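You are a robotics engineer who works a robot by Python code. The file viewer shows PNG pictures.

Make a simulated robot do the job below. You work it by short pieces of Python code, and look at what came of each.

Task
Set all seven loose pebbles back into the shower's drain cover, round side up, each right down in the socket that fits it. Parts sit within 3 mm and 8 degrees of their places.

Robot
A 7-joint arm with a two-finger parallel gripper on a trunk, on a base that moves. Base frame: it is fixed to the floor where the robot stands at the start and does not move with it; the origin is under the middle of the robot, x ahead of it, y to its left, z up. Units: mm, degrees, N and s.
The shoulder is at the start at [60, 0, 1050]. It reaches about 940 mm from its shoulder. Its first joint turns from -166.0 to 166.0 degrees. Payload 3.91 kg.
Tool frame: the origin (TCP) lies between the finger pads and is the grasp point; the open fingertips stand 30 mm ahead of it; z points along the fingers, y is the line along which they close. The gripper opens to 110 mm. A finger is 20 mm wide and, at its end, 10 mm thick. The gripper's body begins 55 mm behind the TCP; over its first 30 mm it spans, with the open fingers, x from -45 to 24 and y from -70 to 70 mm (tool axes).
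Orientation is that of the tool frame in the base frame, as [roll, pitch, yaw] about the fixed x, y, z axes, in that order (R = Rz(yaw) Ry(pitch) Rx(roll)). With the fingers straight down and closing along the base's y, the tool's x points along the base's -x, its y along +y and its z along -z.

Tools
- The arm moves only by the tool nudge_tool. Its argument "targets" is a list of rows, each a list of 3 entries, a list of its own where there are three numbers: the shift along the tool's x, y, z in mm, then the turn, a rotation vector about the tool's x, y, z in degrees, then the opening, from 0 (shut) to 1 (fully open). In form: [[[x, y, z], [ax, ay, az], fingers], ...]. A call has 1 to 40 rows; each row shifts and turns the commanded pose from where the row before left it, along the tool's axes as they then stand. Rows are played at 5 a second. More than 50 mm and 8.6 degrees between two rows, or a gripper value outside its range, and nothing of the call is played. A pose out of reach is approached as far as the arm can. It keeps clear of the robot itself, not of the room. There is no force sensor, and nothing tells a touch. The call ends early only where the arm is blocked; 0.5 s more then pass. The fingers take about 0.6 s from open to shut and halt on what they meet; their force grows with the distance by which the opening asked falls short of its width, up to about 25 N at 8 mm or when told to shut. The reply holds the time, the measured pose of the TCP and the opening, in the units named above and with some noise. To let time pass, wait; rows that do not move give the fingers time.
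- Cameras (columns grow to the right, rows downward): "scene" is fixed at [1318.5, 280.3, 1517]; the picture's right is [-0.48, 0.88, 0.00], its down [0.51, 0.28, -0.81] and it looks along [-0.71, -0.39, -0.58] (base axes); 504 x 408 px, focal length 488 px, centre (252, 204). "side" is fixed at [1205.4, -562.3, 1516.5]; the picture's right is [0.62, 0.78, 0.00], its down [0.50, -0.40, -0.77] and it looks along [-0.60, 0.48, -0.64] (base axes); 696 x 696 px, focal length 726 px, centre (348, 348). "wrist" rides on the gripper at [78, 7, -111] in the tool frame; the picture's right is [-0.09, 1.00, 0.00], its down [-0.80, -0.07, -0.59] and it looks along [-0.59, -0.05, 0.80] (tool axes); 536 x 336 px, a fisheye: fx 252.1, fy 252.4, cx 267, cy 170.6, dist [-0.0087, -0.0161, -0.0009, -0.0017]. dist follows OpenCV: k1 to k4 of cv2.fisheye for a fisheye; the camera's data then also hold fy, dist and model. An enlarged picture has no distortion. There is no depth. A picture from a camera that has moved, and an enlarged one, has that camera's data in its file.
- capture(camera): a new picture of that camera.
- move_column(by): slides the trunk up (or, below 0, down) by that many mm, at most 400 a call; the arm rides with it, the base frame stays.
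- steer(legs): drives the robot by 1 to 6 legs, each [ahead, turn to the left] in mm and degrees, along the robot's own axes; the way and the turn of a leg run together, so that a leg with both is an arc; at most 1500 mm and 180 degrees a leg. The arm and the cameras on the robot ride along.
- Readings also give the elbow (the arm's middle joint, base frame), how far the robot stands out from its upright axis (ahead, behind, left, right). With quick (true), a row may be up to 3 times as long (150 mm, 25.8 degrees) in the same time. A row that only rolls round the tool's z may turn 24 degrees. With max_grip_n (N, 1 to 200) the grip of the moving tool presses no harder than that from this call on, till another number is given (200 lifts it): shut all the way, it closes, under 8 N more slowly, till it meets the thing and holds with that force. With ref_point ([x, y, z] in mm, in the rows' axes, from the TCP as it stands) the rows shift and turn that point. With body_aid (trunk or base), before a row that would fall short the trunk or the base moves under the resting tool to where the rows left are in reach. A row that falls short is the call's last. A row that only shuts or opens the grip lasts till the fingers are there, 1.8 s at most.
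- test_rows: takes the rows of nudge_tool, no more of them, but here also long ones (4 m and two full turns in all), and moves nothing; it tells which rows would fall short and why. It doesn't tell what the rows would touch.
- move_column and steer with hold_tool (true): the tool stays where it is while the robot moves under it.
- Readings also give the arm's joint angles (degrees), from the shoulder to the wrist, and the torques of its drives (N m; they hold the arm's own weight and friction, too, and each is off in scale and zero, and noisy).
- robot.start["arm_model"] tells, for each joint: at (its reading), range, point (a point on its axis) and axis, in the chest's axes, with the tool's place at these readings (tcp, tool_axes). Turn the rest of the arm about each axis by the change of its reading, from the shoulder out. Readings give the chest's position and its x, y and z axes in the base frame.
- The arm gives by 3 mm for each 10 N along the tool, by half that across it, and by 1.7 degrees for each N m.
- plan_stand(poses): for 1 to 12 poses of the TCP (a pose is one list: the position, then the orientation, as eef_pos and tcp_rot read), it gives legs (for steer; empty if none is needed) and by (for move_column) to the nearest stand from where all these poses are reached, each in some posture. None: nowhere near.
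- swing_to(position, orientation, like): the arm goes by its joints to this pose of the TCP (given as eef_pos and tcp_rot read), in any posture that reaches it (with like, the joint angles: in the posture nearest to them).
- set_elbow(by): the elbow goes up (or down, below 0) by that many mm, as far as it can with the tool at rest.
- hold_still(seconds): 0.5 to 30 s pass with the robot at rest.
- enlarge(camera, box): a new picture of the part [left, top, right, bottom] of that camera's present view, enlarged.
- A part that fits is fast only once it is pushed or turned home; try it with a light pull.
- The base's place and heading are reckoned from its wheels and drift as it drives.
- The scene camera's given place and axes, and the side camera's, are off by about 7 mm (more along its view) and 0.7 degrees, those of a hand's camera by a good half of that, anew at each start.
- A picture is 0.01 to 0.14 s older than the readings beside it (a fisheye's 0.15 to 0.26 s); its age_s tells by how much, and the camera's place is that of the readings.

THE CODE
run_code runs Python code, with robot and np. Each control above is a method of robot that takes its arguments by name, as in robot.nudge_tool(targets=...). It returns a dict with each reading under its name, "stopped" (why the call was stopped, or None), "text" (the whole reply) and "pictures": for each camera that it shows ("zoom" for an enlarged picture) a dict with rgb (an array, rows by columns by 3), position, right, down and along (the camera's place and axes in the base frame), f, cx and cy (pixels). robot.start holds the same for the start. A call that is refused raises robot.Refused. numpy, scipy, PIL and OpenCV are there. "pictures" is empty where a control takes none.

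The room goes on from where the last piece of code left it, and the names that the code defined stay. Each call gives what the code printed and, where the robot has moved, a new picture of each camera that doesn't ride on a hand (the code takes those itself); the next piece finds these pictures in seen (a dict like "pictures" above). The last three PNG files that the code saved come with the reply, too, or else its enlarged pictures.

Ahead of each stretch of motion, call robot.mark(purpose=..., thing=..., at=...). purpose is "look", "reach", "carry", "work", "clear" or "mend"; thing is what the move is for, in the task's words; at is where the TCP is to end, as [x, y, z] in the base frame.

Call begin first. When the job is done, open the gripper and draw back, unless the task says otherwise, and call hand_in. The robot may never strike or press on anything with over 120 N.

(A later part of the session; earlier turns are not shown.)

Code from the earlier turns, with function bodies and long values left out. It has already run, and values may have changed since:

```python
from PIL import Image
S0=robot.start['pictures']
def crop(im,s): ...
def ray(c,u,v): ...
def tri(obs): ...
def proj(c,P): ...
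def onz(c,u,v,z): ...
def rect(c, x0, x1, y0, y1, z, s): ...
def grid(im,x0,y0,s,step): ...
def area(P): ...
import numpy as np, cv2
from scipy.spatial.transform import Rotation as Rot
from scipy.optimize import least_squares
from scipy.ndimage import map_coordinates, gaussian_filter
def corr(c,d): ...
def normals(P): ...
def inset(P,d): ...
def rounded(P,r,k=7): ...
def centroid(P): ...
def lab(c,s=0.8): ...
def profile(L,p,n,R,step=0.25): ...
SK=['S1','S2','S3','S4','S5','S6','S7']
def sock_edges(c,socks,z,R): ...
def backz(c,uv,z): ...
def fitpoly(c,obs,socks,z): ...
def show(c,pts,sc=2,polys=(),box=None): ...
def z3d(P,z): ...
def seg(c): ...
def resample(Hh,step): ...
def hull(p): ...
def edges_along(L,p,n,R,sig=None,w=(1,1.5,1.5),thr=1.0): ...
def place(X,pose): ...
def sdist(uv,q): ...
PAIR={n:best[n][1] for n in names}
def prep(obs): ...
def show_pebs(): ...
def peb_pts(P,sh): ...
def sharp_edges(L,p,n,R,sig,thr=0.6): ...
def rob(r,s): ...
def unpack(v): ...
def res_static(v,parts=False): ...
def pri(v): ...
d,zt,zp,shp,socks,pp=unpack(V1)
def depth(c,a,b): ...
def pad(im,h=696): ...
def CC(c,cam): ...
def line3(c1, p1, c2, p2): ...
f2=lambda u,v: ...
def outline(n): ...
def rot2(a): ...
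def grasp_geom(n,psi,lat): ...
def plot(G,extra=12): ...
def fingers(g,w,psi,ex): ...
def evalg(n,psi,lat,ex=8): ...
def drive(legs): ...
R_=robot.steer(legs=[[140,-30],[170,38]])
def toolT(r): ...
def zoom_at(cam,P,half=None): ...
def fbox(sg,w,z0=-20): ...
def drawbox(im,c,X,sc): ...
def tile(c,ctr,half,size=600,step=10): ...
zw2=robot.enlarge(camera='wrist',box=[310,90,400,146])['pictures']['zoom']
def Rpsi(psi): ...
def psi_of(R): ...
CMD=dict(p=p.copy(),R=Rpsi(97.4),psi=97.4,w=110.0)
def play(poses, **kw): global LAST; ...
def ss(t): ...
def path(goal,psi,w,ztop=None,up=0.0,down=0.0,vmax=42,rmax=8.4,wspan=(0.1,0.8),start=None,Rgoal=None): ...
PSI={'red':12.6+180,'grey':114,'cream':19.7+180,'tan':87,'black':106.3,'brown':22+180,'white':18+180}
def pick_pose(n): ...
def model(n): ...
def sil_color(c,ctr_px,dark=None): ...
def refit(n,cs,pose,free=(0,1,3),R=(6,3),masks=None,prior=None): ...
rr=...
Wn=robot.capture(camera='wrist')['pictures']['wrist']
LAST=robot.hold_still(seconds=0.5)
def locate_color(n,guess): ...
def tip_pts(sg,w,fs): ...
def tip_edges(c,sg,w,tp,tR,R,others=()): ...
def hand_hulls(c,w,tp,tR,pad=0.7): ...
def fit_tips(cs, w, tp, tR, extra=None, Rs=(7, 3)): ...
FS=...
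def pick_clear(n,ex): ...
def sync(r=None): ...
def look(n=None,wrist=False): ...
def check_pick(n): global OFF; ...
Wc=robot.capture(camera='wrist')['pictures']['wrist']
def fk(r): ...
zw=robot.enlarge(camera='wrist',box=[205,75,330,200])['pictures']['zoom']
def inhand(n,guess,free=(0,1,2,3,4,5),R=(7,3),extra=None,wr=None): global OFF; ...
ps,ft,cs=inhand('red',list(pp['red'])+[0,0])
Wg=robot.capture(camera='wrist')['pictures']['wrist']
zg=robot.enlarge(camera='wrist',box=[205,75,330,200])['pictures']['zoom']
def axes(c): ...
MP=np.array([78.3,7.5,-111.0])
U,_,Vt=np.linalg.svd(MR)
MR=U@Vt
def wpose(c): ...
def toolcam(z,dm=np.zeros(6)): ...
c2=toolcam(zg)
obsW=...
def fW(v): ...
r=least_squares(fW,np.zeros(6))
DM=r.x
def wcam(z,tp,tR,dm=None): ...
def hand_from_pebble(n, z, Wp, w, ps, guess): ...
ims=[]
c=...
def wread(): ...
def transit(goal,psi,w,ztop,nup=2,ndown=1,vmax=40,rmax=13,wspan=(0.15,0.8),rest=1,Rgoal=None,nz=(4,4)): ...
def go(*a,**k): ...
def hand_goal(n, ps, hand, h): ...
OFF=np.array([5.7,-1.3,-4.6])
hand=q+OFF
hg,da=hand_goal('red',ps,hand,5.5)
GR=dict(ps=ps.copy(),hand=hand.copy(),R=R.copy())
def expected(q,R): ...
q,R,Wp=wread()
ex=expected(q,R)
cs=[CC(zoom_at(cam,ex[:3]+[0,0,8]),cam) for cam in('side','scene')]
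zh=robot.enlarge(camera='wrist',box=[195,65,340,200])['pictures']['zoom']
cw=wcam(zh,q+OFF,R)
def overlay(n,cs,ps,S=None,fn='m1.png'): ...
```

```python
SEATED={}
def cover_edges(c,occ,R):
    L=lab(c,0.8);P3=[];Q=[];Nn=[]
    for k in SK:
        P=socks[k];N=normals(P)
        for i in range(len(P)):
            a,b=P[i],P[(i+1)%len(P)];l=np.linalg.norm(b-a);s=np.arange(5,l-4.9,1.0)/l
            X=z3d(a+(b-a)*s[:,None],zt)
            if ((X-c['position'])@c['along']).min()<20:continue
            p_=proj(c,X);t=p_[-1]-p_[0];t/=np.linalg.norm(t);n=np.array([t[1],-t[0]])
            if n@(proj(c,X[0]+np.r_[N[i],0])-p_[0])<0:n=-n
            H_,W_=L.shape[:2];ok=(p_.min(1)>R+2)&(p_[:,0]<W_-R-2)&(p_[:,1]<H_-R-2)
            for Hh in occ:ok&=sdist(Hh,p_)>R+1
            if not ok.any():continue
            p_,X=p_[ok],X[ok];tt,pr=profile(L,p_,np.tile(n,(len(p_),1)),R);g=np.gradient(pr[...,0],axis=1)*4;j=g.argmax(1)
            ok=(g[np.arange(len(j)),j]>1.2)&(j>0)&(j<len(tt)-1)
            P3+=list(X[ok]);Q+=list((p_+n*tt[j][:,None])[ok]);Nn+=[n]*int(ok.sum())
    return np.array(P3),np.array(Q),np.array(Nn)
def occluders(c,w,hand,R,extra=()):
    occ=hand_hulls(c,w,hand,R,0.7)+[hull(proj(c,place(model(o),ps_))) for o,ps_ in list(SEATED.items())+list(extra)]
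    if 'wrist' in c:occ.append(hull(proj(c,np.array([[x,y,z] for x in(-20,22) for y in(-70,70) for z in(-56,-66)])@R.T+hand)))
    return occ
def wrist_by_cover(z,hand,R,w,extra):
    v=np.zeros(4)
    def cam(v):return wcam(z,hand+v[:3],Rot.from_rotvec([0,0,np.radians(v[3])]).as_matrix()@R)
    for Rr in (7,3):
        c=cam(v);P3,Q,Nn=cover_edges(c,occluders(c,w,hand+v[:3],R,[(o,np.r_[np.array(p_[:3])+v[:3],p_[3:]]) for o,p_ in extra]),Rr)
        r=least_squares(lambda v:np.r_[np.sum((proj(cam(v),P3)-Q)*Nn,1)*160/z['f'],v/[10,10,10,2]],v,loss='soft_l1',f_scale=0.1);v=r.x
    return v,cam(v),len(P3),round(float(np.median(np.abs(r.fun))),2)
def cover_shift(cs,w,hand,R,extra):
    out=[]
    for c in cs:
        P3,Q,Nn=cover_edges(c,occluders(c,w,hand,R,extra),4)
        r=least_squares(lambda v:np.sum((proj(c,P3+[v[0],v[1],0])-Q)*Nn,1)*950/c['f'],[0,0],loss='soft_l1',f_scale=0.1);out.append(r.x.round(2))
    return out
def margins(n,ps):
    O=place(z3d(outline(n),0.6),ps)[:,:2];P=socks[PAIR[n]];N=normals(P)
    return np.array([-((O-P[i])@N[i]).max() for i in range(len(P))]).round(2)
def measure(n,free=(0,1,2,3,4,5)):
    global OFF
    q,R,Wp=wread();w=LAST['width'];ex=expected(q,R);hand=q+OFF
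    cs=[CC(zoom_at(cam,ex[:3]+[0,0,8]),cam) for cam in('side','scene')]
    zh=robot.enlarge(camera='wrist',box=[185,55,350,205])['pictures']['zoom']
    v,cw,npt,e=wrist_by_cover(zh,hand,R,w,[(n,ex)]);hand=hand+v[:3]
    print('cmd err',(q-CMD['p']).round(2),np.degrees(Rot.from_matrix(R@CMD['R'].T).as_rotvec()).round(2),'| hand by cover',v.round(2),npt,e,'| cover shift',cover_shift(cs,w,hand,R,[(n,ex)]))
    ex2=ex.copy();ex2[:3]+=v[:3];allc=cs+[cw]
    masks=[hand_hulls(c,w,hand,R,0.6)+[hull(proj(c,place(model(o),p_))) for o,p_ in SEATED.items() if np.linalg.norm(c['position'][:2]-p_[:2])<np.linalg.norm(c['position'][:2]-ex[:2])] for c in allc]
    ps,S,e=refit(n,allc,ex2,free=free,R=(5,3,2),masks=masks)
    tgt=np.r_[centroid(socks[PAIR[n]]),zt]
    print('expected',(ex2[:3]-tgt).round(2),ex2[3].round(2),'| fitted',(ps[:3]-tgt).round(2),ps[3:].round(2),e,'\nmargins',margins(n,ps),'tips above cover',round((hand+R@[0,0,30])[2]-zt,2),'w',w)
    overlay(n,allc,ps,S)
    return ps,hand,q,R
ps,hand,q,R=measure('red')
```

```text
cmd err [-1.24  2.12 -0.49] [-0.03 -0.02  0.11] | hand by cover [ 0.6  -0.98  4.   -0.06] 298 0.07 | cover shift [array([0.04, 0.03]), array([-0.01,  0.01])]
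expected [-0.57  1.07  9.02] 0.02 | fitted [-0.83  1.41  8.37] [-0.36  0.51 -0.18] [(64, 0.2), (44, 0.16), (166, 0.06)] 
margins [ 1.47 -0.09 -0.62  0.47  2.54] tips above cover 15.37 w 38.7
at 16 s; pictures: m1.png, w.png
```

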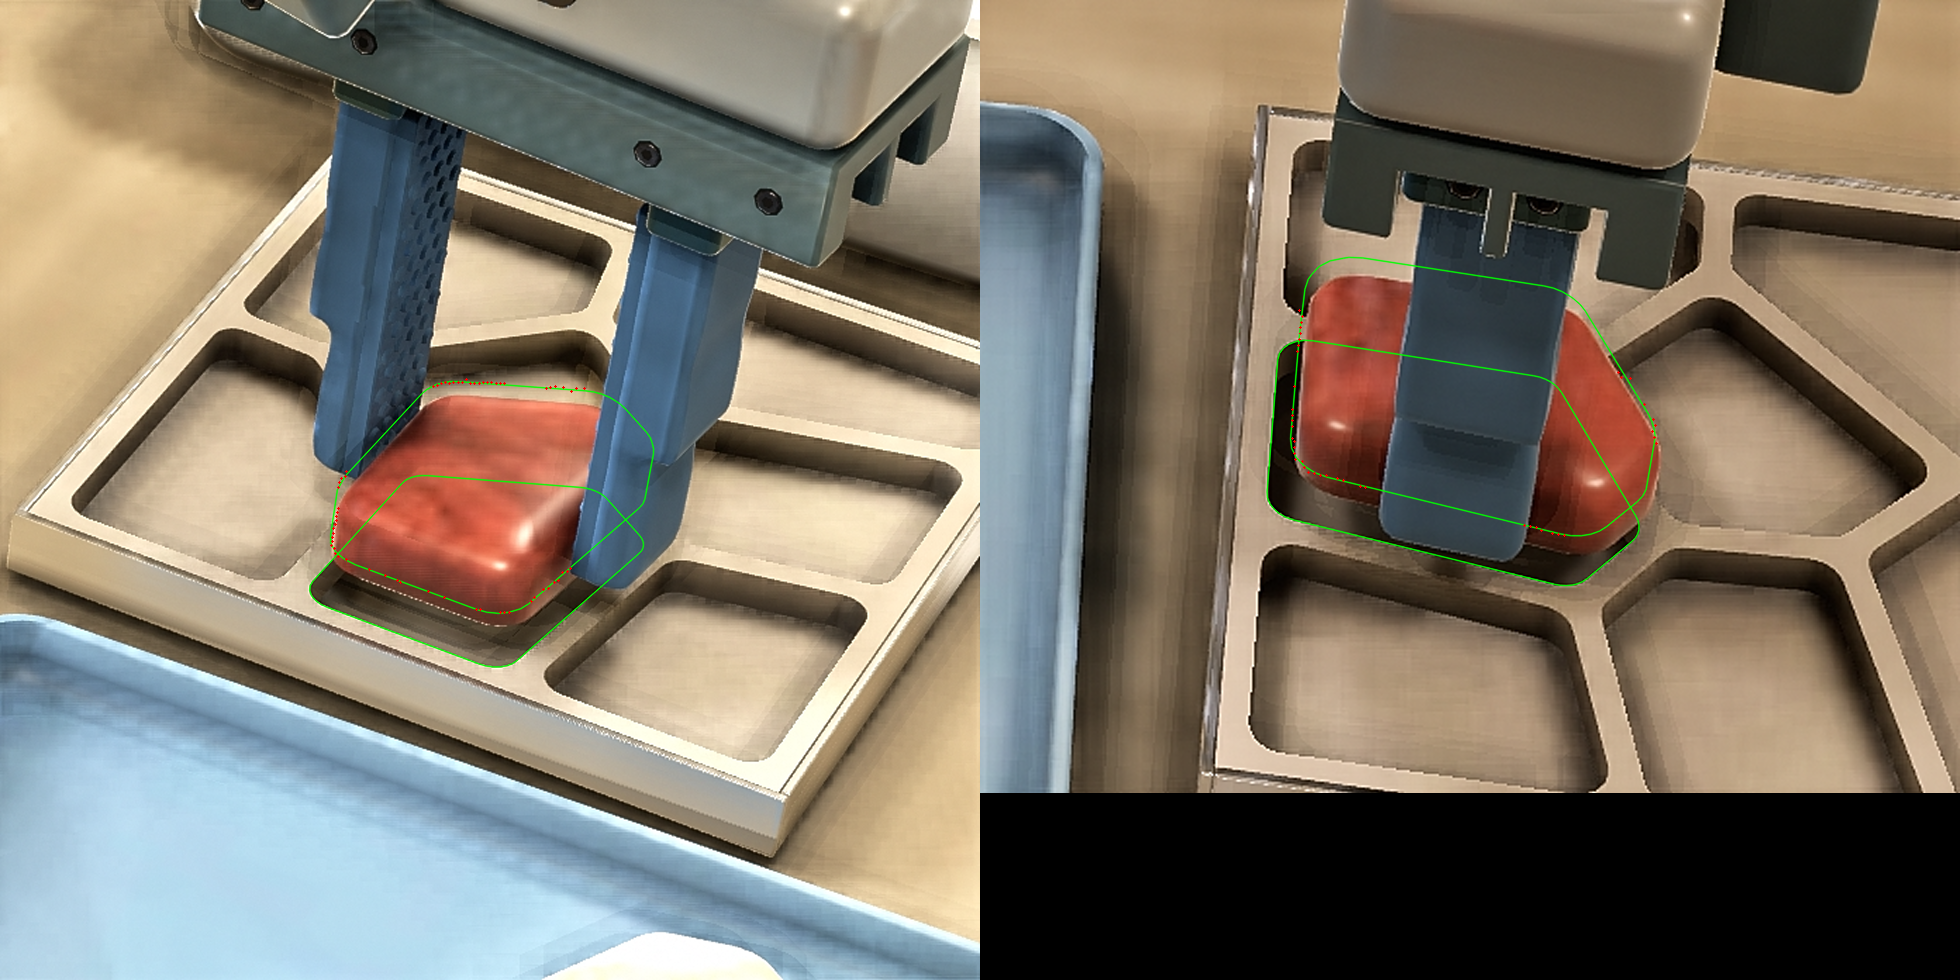

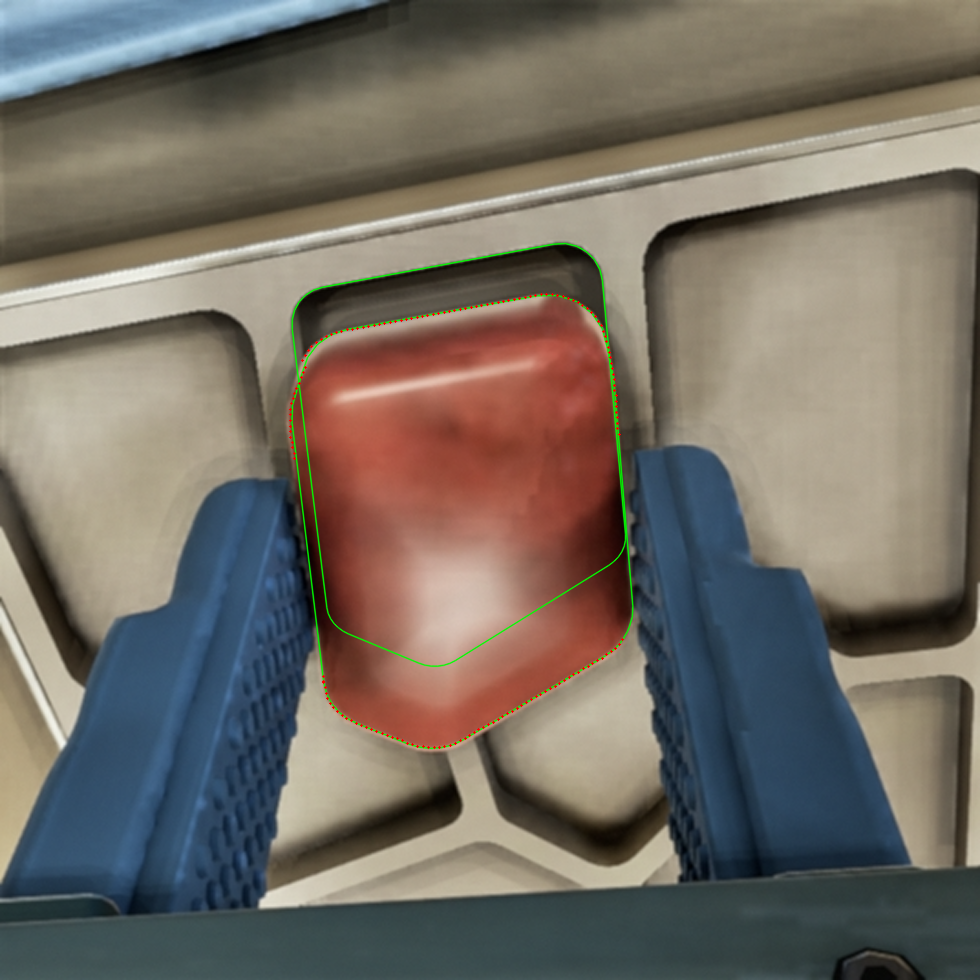

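```python
LAST=robot.hold_still(seconds=0.5)
ps,hand,q,R=measure('red');print(q)
```

```text
cmd err [-1.24  1.91 -0.6 ] [-0.04 -0.03  0.06] | hand by cover [ 0.3  -0.13  0.19 -0.04] 258 0.06 | cover shift [array([0.04, 0.03]), array([-0.01,  0.  ])]
expected [-0.86  1.69  5.09] -0.03 | fitted [-0.91  2.04  4.49] [ 0.23 -0.02  0.18] [(119, 0.11), (85, 0.09), (165, 0.07)] 
margins [ 1.5  -0.62 -1.16  0.63  3.17] tips above cover 11.44 w 38.7
[703.589 139.593 914.547]
at 17 s; pictures: scene, side, m1.png, w.png
```

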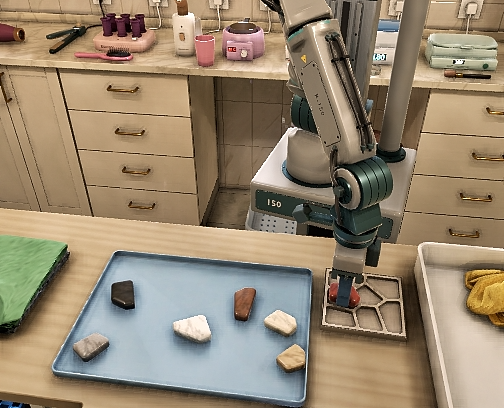

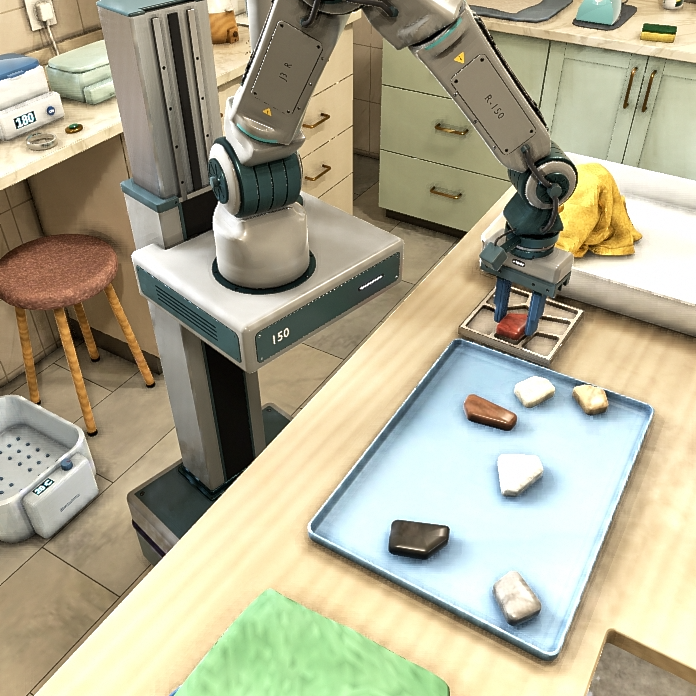

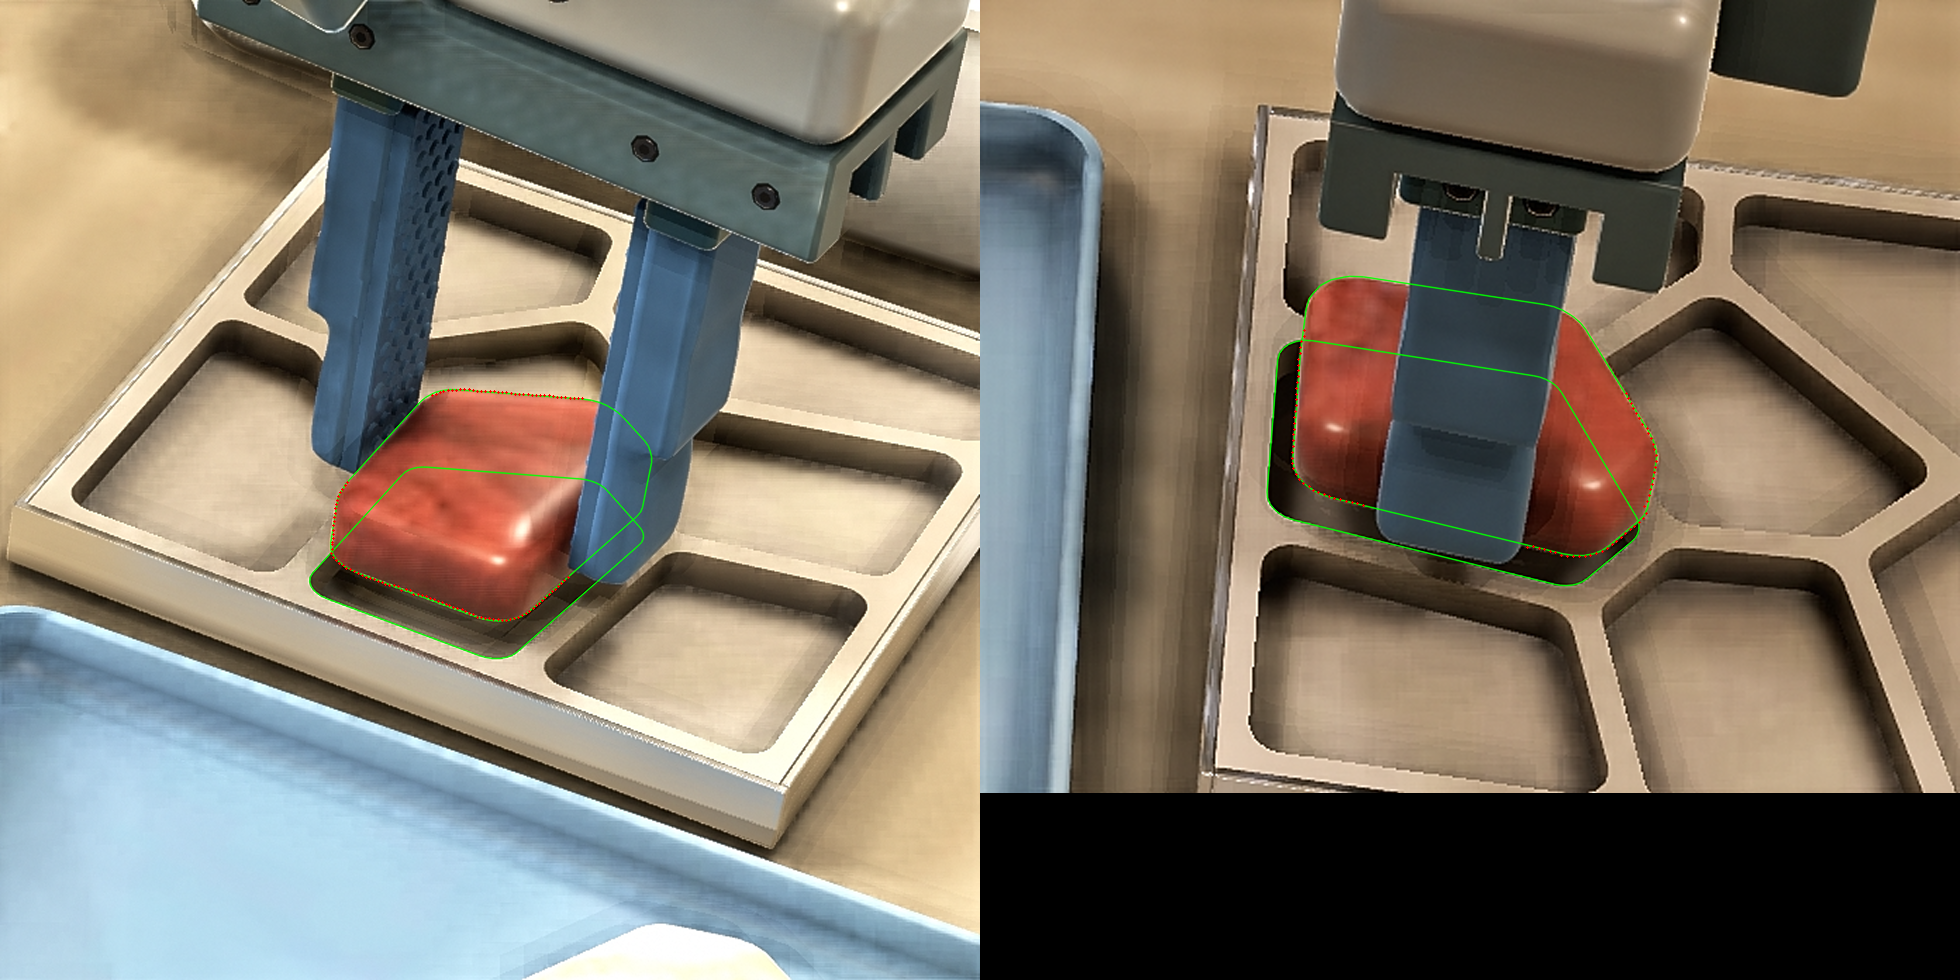

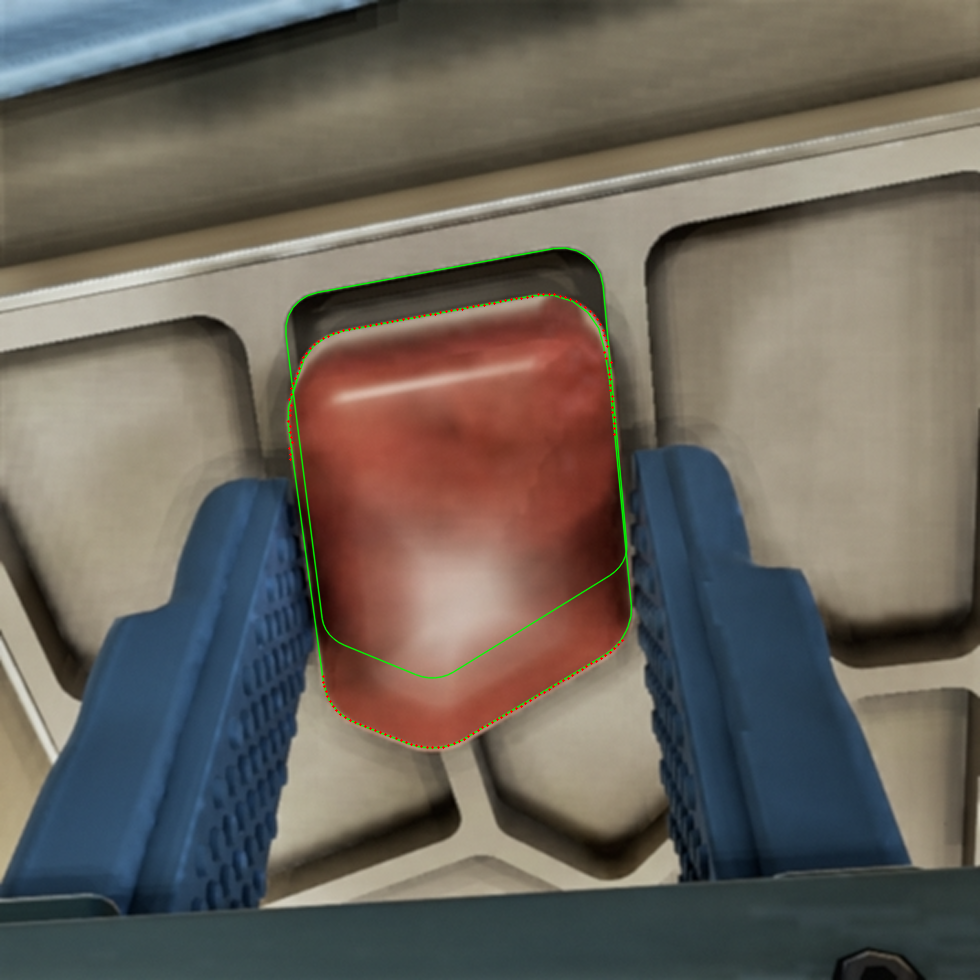

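```python
def step(dp,dpsi=0,fr=(0.7,1),frz=None,rest=2,w=None,extra=()):
    p0_,psi0,R0=CMD['p'].copy(),CMD['psi'],CMD['R'].copy();dp=np.array(dp,float);w=CMD['w'] if w is None else w;frz=frz or fr
    P=[(p0_+dp*[s,s,sz],Rot.from_rotvec([0,0,np.radians(dpsi*s)]).as_matrix()@R0,w) for s,sz in zip(fr,frz)]
    P+=[P[-1]]*rest
    return P
q_prev=q.copy()
hg,da=hand_goal('red',ps,hand,1.5);print(hg-hand,da)
play(step(hg-hand,da,rest=3))
ps,hand,q,R=measure('red');print(q-q_prev)
```

```text
[ 0.916 -2.035 -2.995] -0.2280581717040775
rows 5 stopped None t 17.9 pos [703.2, 136.9, 911.4] meas-cmd [-2.5  1.2 -0.8] rot err [-0.1  -0.02  0.25] w 38.7 q [15.2, 29.1, 44.4, 124.3, -32.9, 38.8, -43.1] chest [291.8, -68.9, 1049.6]
cmd err [-1.4   2.19 -0.44] [-0.06 -0.04  0.26] | hand by cover [ 0.54 -0.57  0.29 -0.04] 210 0.05 | cover shift [array([0.04, 0.04]), array([-0.01,  0.02])]
expected [ 0.13 -0.51  2.36] -0.05 | fitted [ 0.03 -0.28  1.98] [ 0.27 -0.06  0.26] [(119, 0.12), (85, 0.08), (166, 0.06)] 
margins [0.94 1.25 1.15 0.91 0.67] tips above cover 8.7 w 38.7
[ 0.755 -1.747 -2.838]
at 18 s; pictures: scene, side, m1.png, w.png
```

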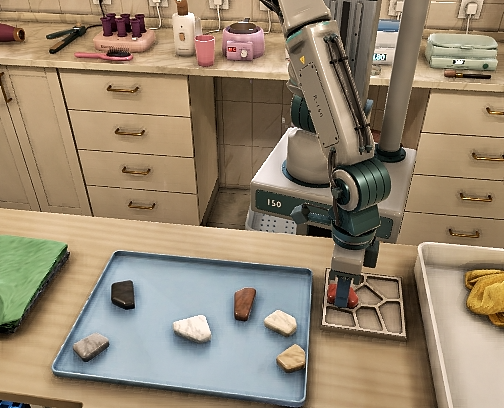

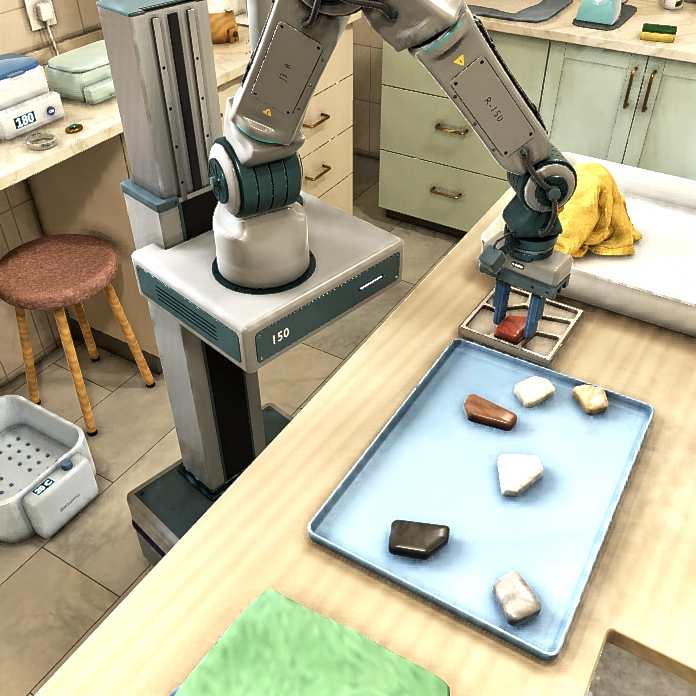

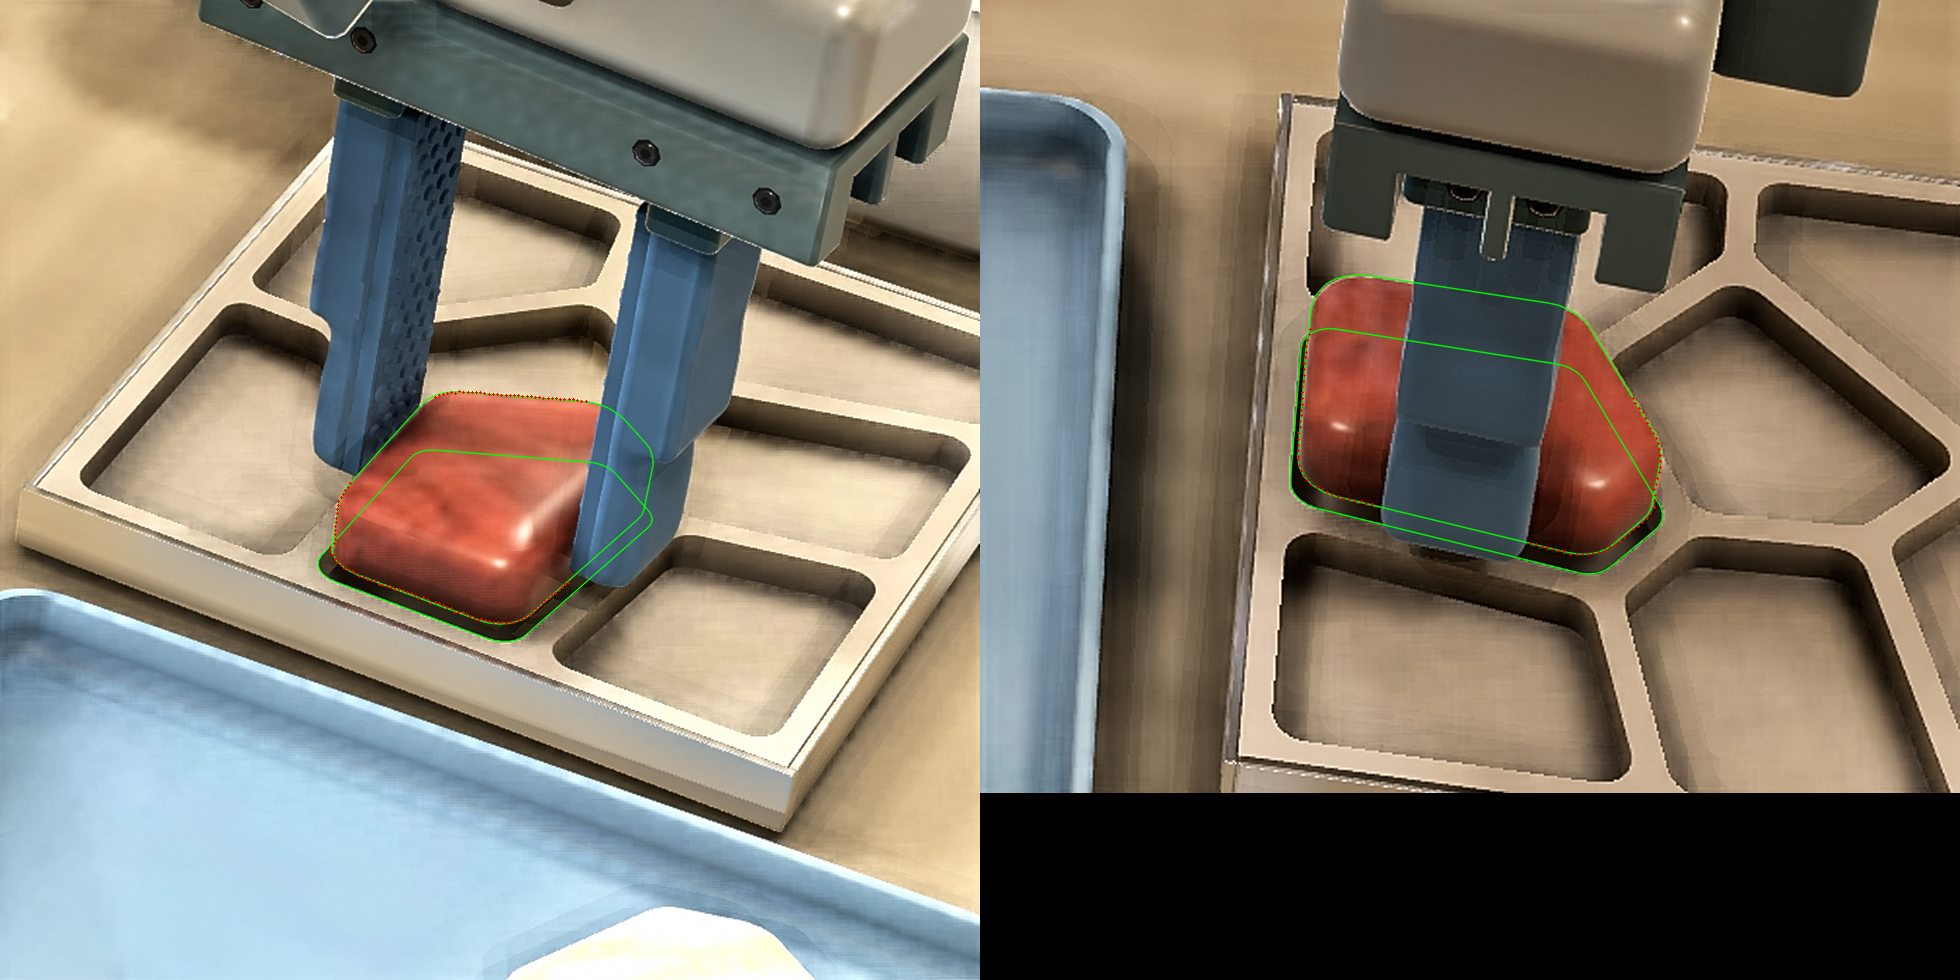

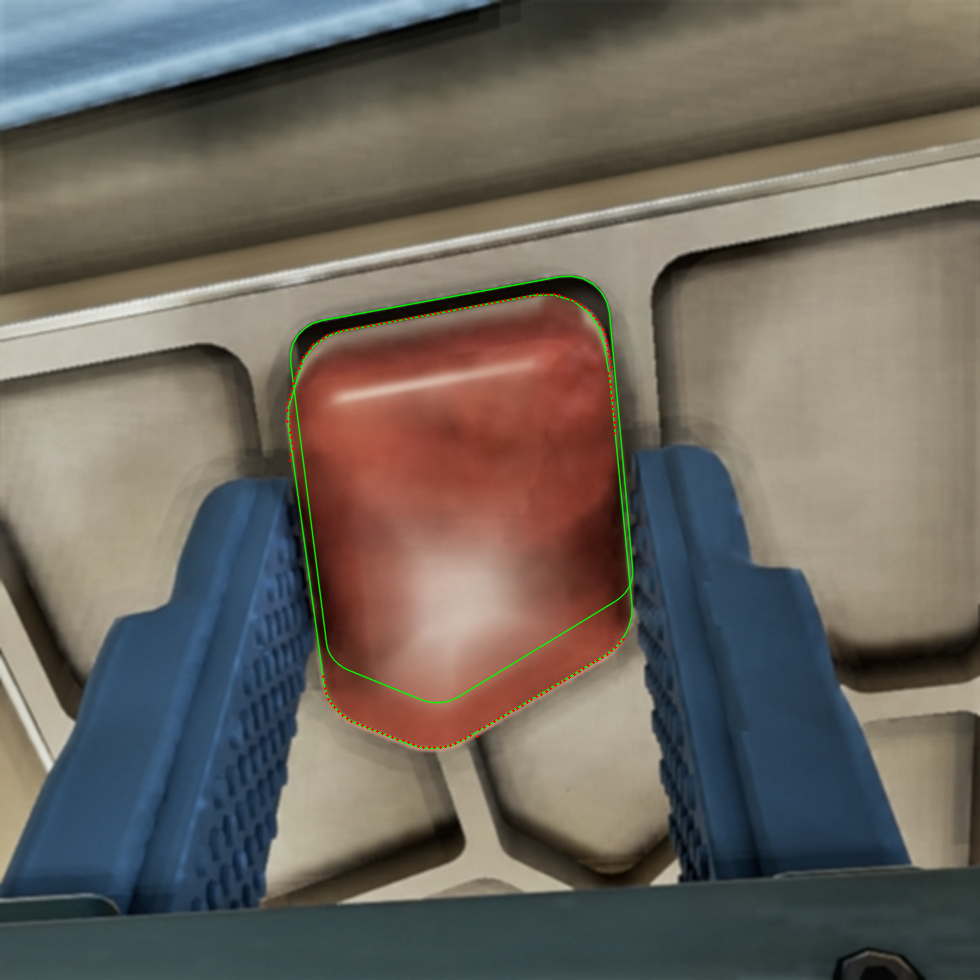

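```python
def insert(n,ps,hand,tip=0.8,wopen=7,pre=None):
    hg,da=hand_goal(n,ps,hand,0);dp=hg-hand;dp[2]=zt+tip+30-hand[2]
    if np.hypot(*dp[:2])>0.5: P=step(dp,da,fr=(0.8,1,1,1,1),frz=(0.08,0.2,0.5,0.85,1),rest=2)
    else: P=step(dp,da,fr=(1,1,1),frz=(0.35,0.8,1),rest=2)
    w=LAST['width']+wopen
    P+=[(P[-1][0],P[-1][1],w)]*2
    print('insert by',dp,round(da,2));return play(P)
def seated(n,free=(0,1,2,3,4,5),with_hand=True):
    q,R,Wp=wread();w=LAST['width'];hand=q+OFF;ex=np.r_[centroid(socks[PAIR[n]]),zt-7,0,0,0]
    cs=[CC(zoom_at(cam,ex[:3]+[0,0,10]),cam) for cam in('side','scene')]
    allc=list(cs)
    if with_hand:
        zh=robot.enlarge(camera='wrist',box=[185,55,350,205])['pictures']['zoom']
        v,cw,npt,e=wrist_by_cover(zh,hand,R,w,[(n,ex)]);hand=hand+v[:3];allc.append(cw);print('hand by cover',v.round(2),npt,e,'tips above cover',round((hand+R@[0,0,30])[2]-zt,2))
    masks=[]
    for c in allc:
        low=hull(proj(c,place(model(n)[model(n)[:,2]<1],ex)))
        m=hand_hulls(c,w,hand,R,0.6)+[hull(proj(c,place(model(o)[model(o)[:,2]>5],p_))) for o,p_ in SEATED.items() if o!=n and np.linalg.norm(c['position'][:2]-p_[:2])<np.linalg.norm(c['position'][:2]-ex[:2])]
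        # the part of the outline that lies under the rim is hidden
        Xl=place(np.vstack([z3d(outline(n),0),z3d(outline(n),7.5)]),ex);m.append(hull(proj(c,Xl)))
        masks.append(m)
    ps,S,e=refit(n,allc,ex,free=free,R=(7,4,2),masks=masks)
    print(n,'off its place by',(ps-ex).round(2),e)
    overlay(n,allc,ps,S);return ps
insert('red',ps,hand)
pz=seated('red',free=(0,1,2,3))
```

```text
insert by [-0.024  0.283 -7.905] -0.27
rows 7 stopped None t 19.9 pos [704.7, 136.5, 904.8] meas-cmd [-1.   0.6  0.6] rot err [-0.02  0.1   0.13] w 45.5 q [14.3, 29.9, 43.3, 124.4, -33.8, 38.0, -42.0] chest [291.7, -68.9, 1049.6]
hand by cover [ 0.29 -0.67  0.33 -0.02] 175 0.05 tips above cover 0.84
red off its place by [ 0.59 -0.17  0.51  0.19  0.    0.  ] [(70, 0.19), (10, 0.07), (127, 0.06)]
at 20 s; pictures: scene, side, m1.png, w.png
```

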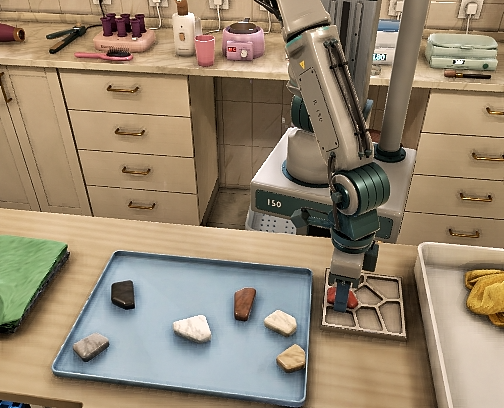

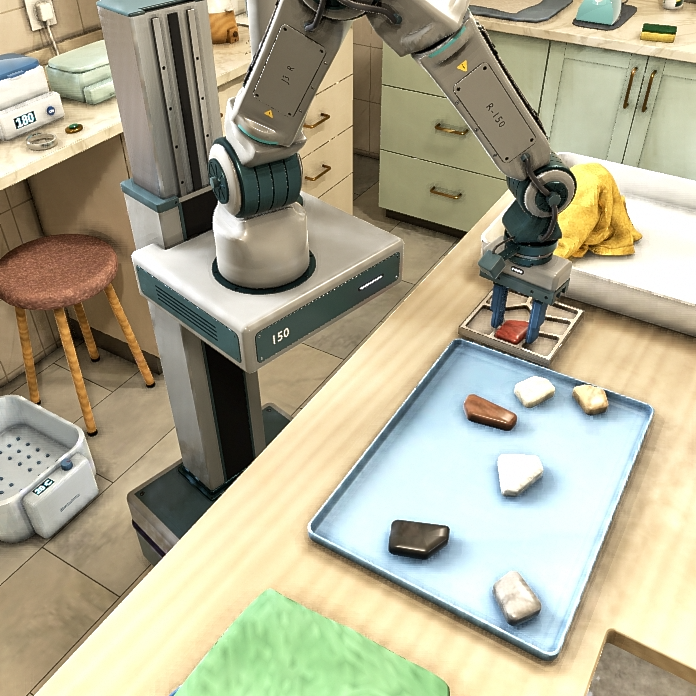

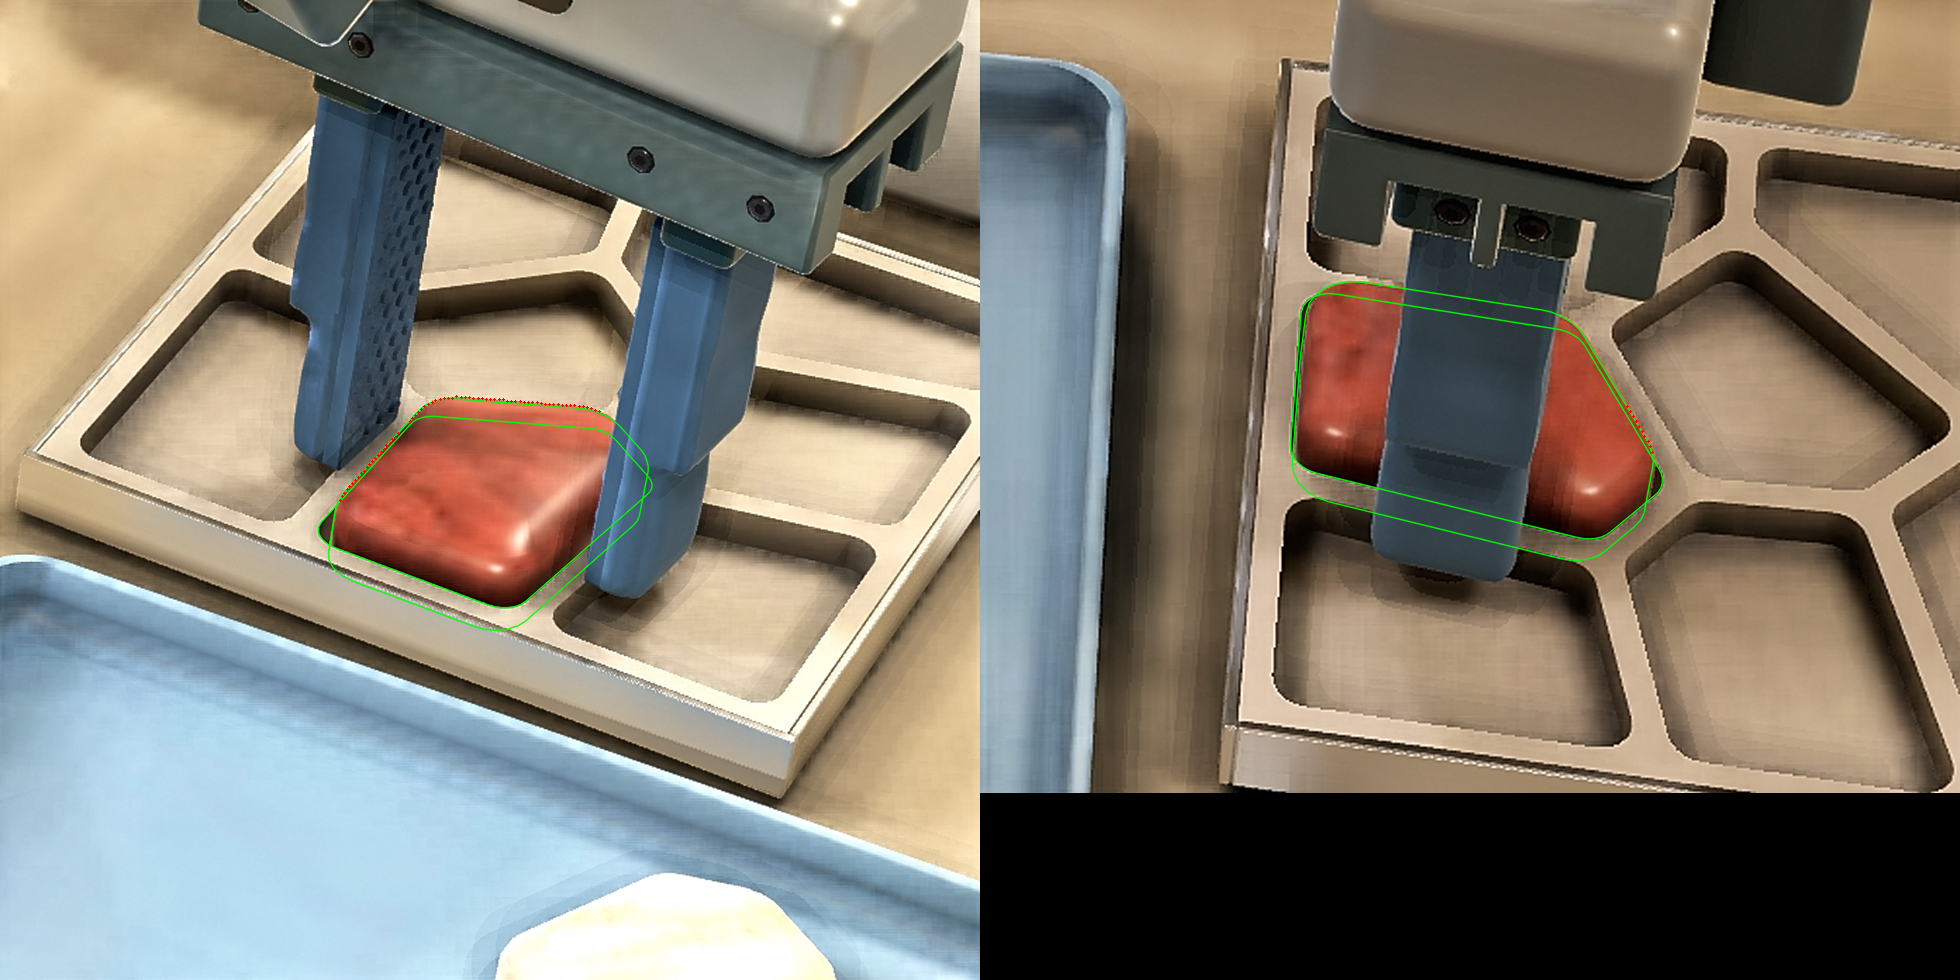

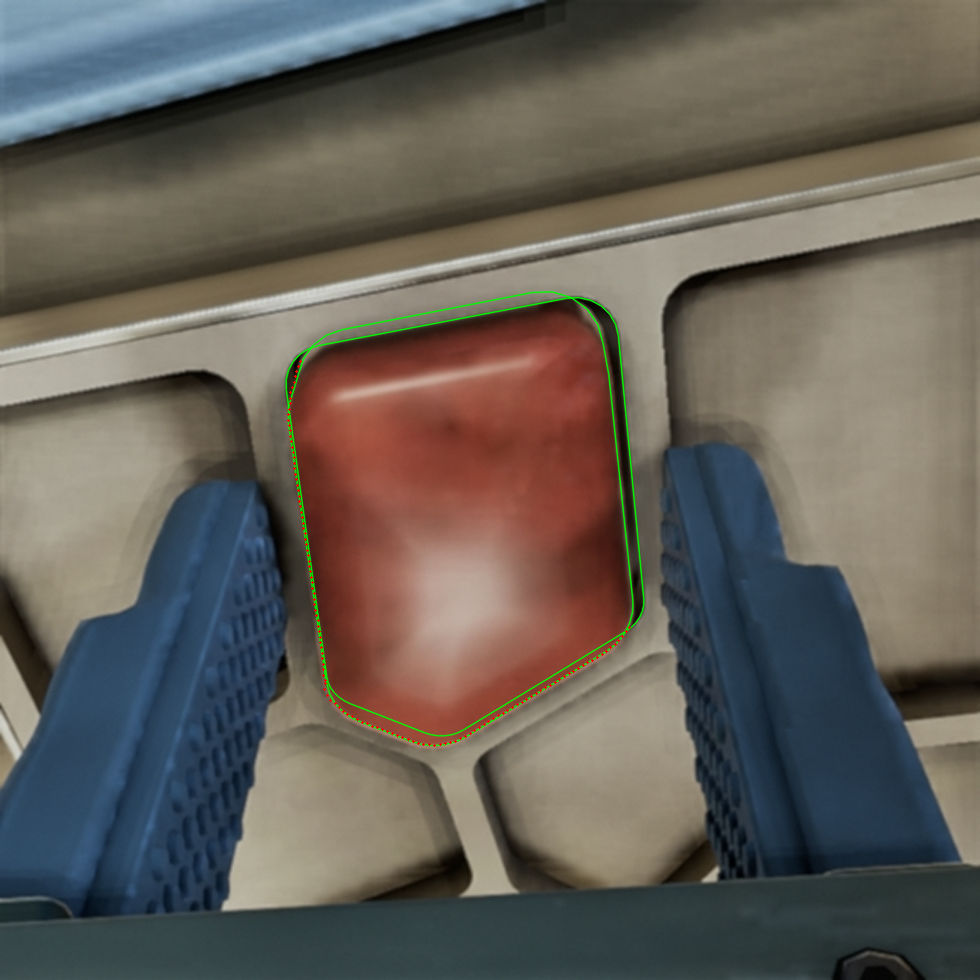

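```python
SEATED['red']=np.r_[pz[:2],zt-7,pz[3]]
def reach(n,ex=12,h=20.5,top=45):
    q,R,Wp=wread();CMD['p']=q.copy()
    g,psi,w=pick_pose(n);psi=PSI[n]+(pp[n][3]+180)%360-180
    goal=g-OFF+[0,0,30+h];zt_=zp-OFF[2]+30+top
    P=transit(goal,psi,w+ex,zt_,nup=2,ndown=1,rmax=8.4,rest=2,vmax=44)
    print('to',goal,psi,w+ex)
    robot.mark(purpose='reach',thing=n+' pebble',at=(g-OFF+[0,0,36]).round().tolist())
    return play(P)
def check_pick(n):
    q,R,Wp=wread();w=LAST['width'];hand=q+OFF
    cs=[CC(zoom_at(cam,np.array(pp[n][:3])+[0,0,12]),cam) for cam in('side','scene')]
    masks=[hand_hulls(c,w,hand,R,1.2) for c in cs]
    ps,S,e=refit(n,cs,pp[n],masks=masks);print(n,'moved',(ps-pp[n]).round(2),e)
    ft=fit_tips(cs,w,hand,R,Rs=(4,2));print('cmd err',(q-CMD['p']).round(2),np.degrees(Rot.from_matrix(R@CMD['R'].T).as_rotvec()).round(2),'offset by tips',(ft[0]-q).round(2),round(ft[1],2),ft[3])
    zh=robot.enlarge(camera='wrist',box=[185,55,350,205])['pictures']['zoom']
    h,ps2,S2,e2,cw=hand_from_pebble(n,zh,Wp,w,ps,ft[0]);print('offset by wrist',(h-q).round(2),round(ps2[3]-ps[3],2),e2)
    g,psi,w0=pick_pose(n);print('tips - grasp point',(ft[0]+R@[0,0,30]-g).round(2),'dpsi',round((psi_of(R)-psi+180)%360-180,2))
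    Image.fromarray(np.hstack([pad(show(c,np.vstack([s]+[q_ for c2,sg,q_ in ft[2] if c2 is c]),650/c['rgb'].shape[1],[hull(proj(c,place(model(n),p_)))]),650) for c,s,p_ in zip(cs+[cw],S+S2,(ps,ps,ps2))])).save('m1.png')
    return ft[0],h,q,R,ps
reach('grey')
ht,hw,q,R,ps=check_pick('grey')
def top_height(n,pose,zb,cs=None):
    cs=cs or [CC(zoom_at(cam,np.r_[pose[:2],zb+10]),cam) for cam in('side','scene')];sc=[]
    for h in np.arange(11,25,0.125):
        x,y=pose[:2];ims=[]
        for c in cs:
            g=rect(c,x-9,x+8.9,y-9,y+8.9,zb+h,4).astype(float)[...,1:].mean(-1);g=gaussian_filter(g,1.5)-gaussian_filter(g,8);ims.append((g-g.mean())/(g.std()+1e-6))
        sc.append((round(float((ims[0]*ims[1]).mean()),2),float(h)))
    return max(sc)
print('red top above socket floor',top_height('red',SEATED['red'],zt-7))
```

```text
to [ 991.959 -188.227  914.397] 172.29236948315622 59.29069064063255
rows 19 stopped None t 23.8 pos [990.6, -189.5, 914.3] meas-cmd [-1.4 -1.3 -0.1] rot err [0.03 0.2  0.11] w 58.7 q [36.0, 57.3, 34.9, 64.9, -31.5, 66.8, -76.8] chest [291.7, -69.1, 1049.8]
grey moved [ 0.1 -0.   0.  -0. ] [(230, 0.04), (172, 0.07)]
cmd err [ 0.77 -0.4   1.8 ] [0.09 0.08 0.04] offset by tips [ 5.56 -1.51 -3.38] -0.39 0.04
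offset by wrist [ 4.69 -0.42 -4.48] -0.07 [(114, 0.12)]
tips - grasp point [ 0.59 -0.56 23.52] dpsi 0.04
red top above socket floor (0.19, 17.125)
at 24 s; pictures: scene, side, m1.png
```

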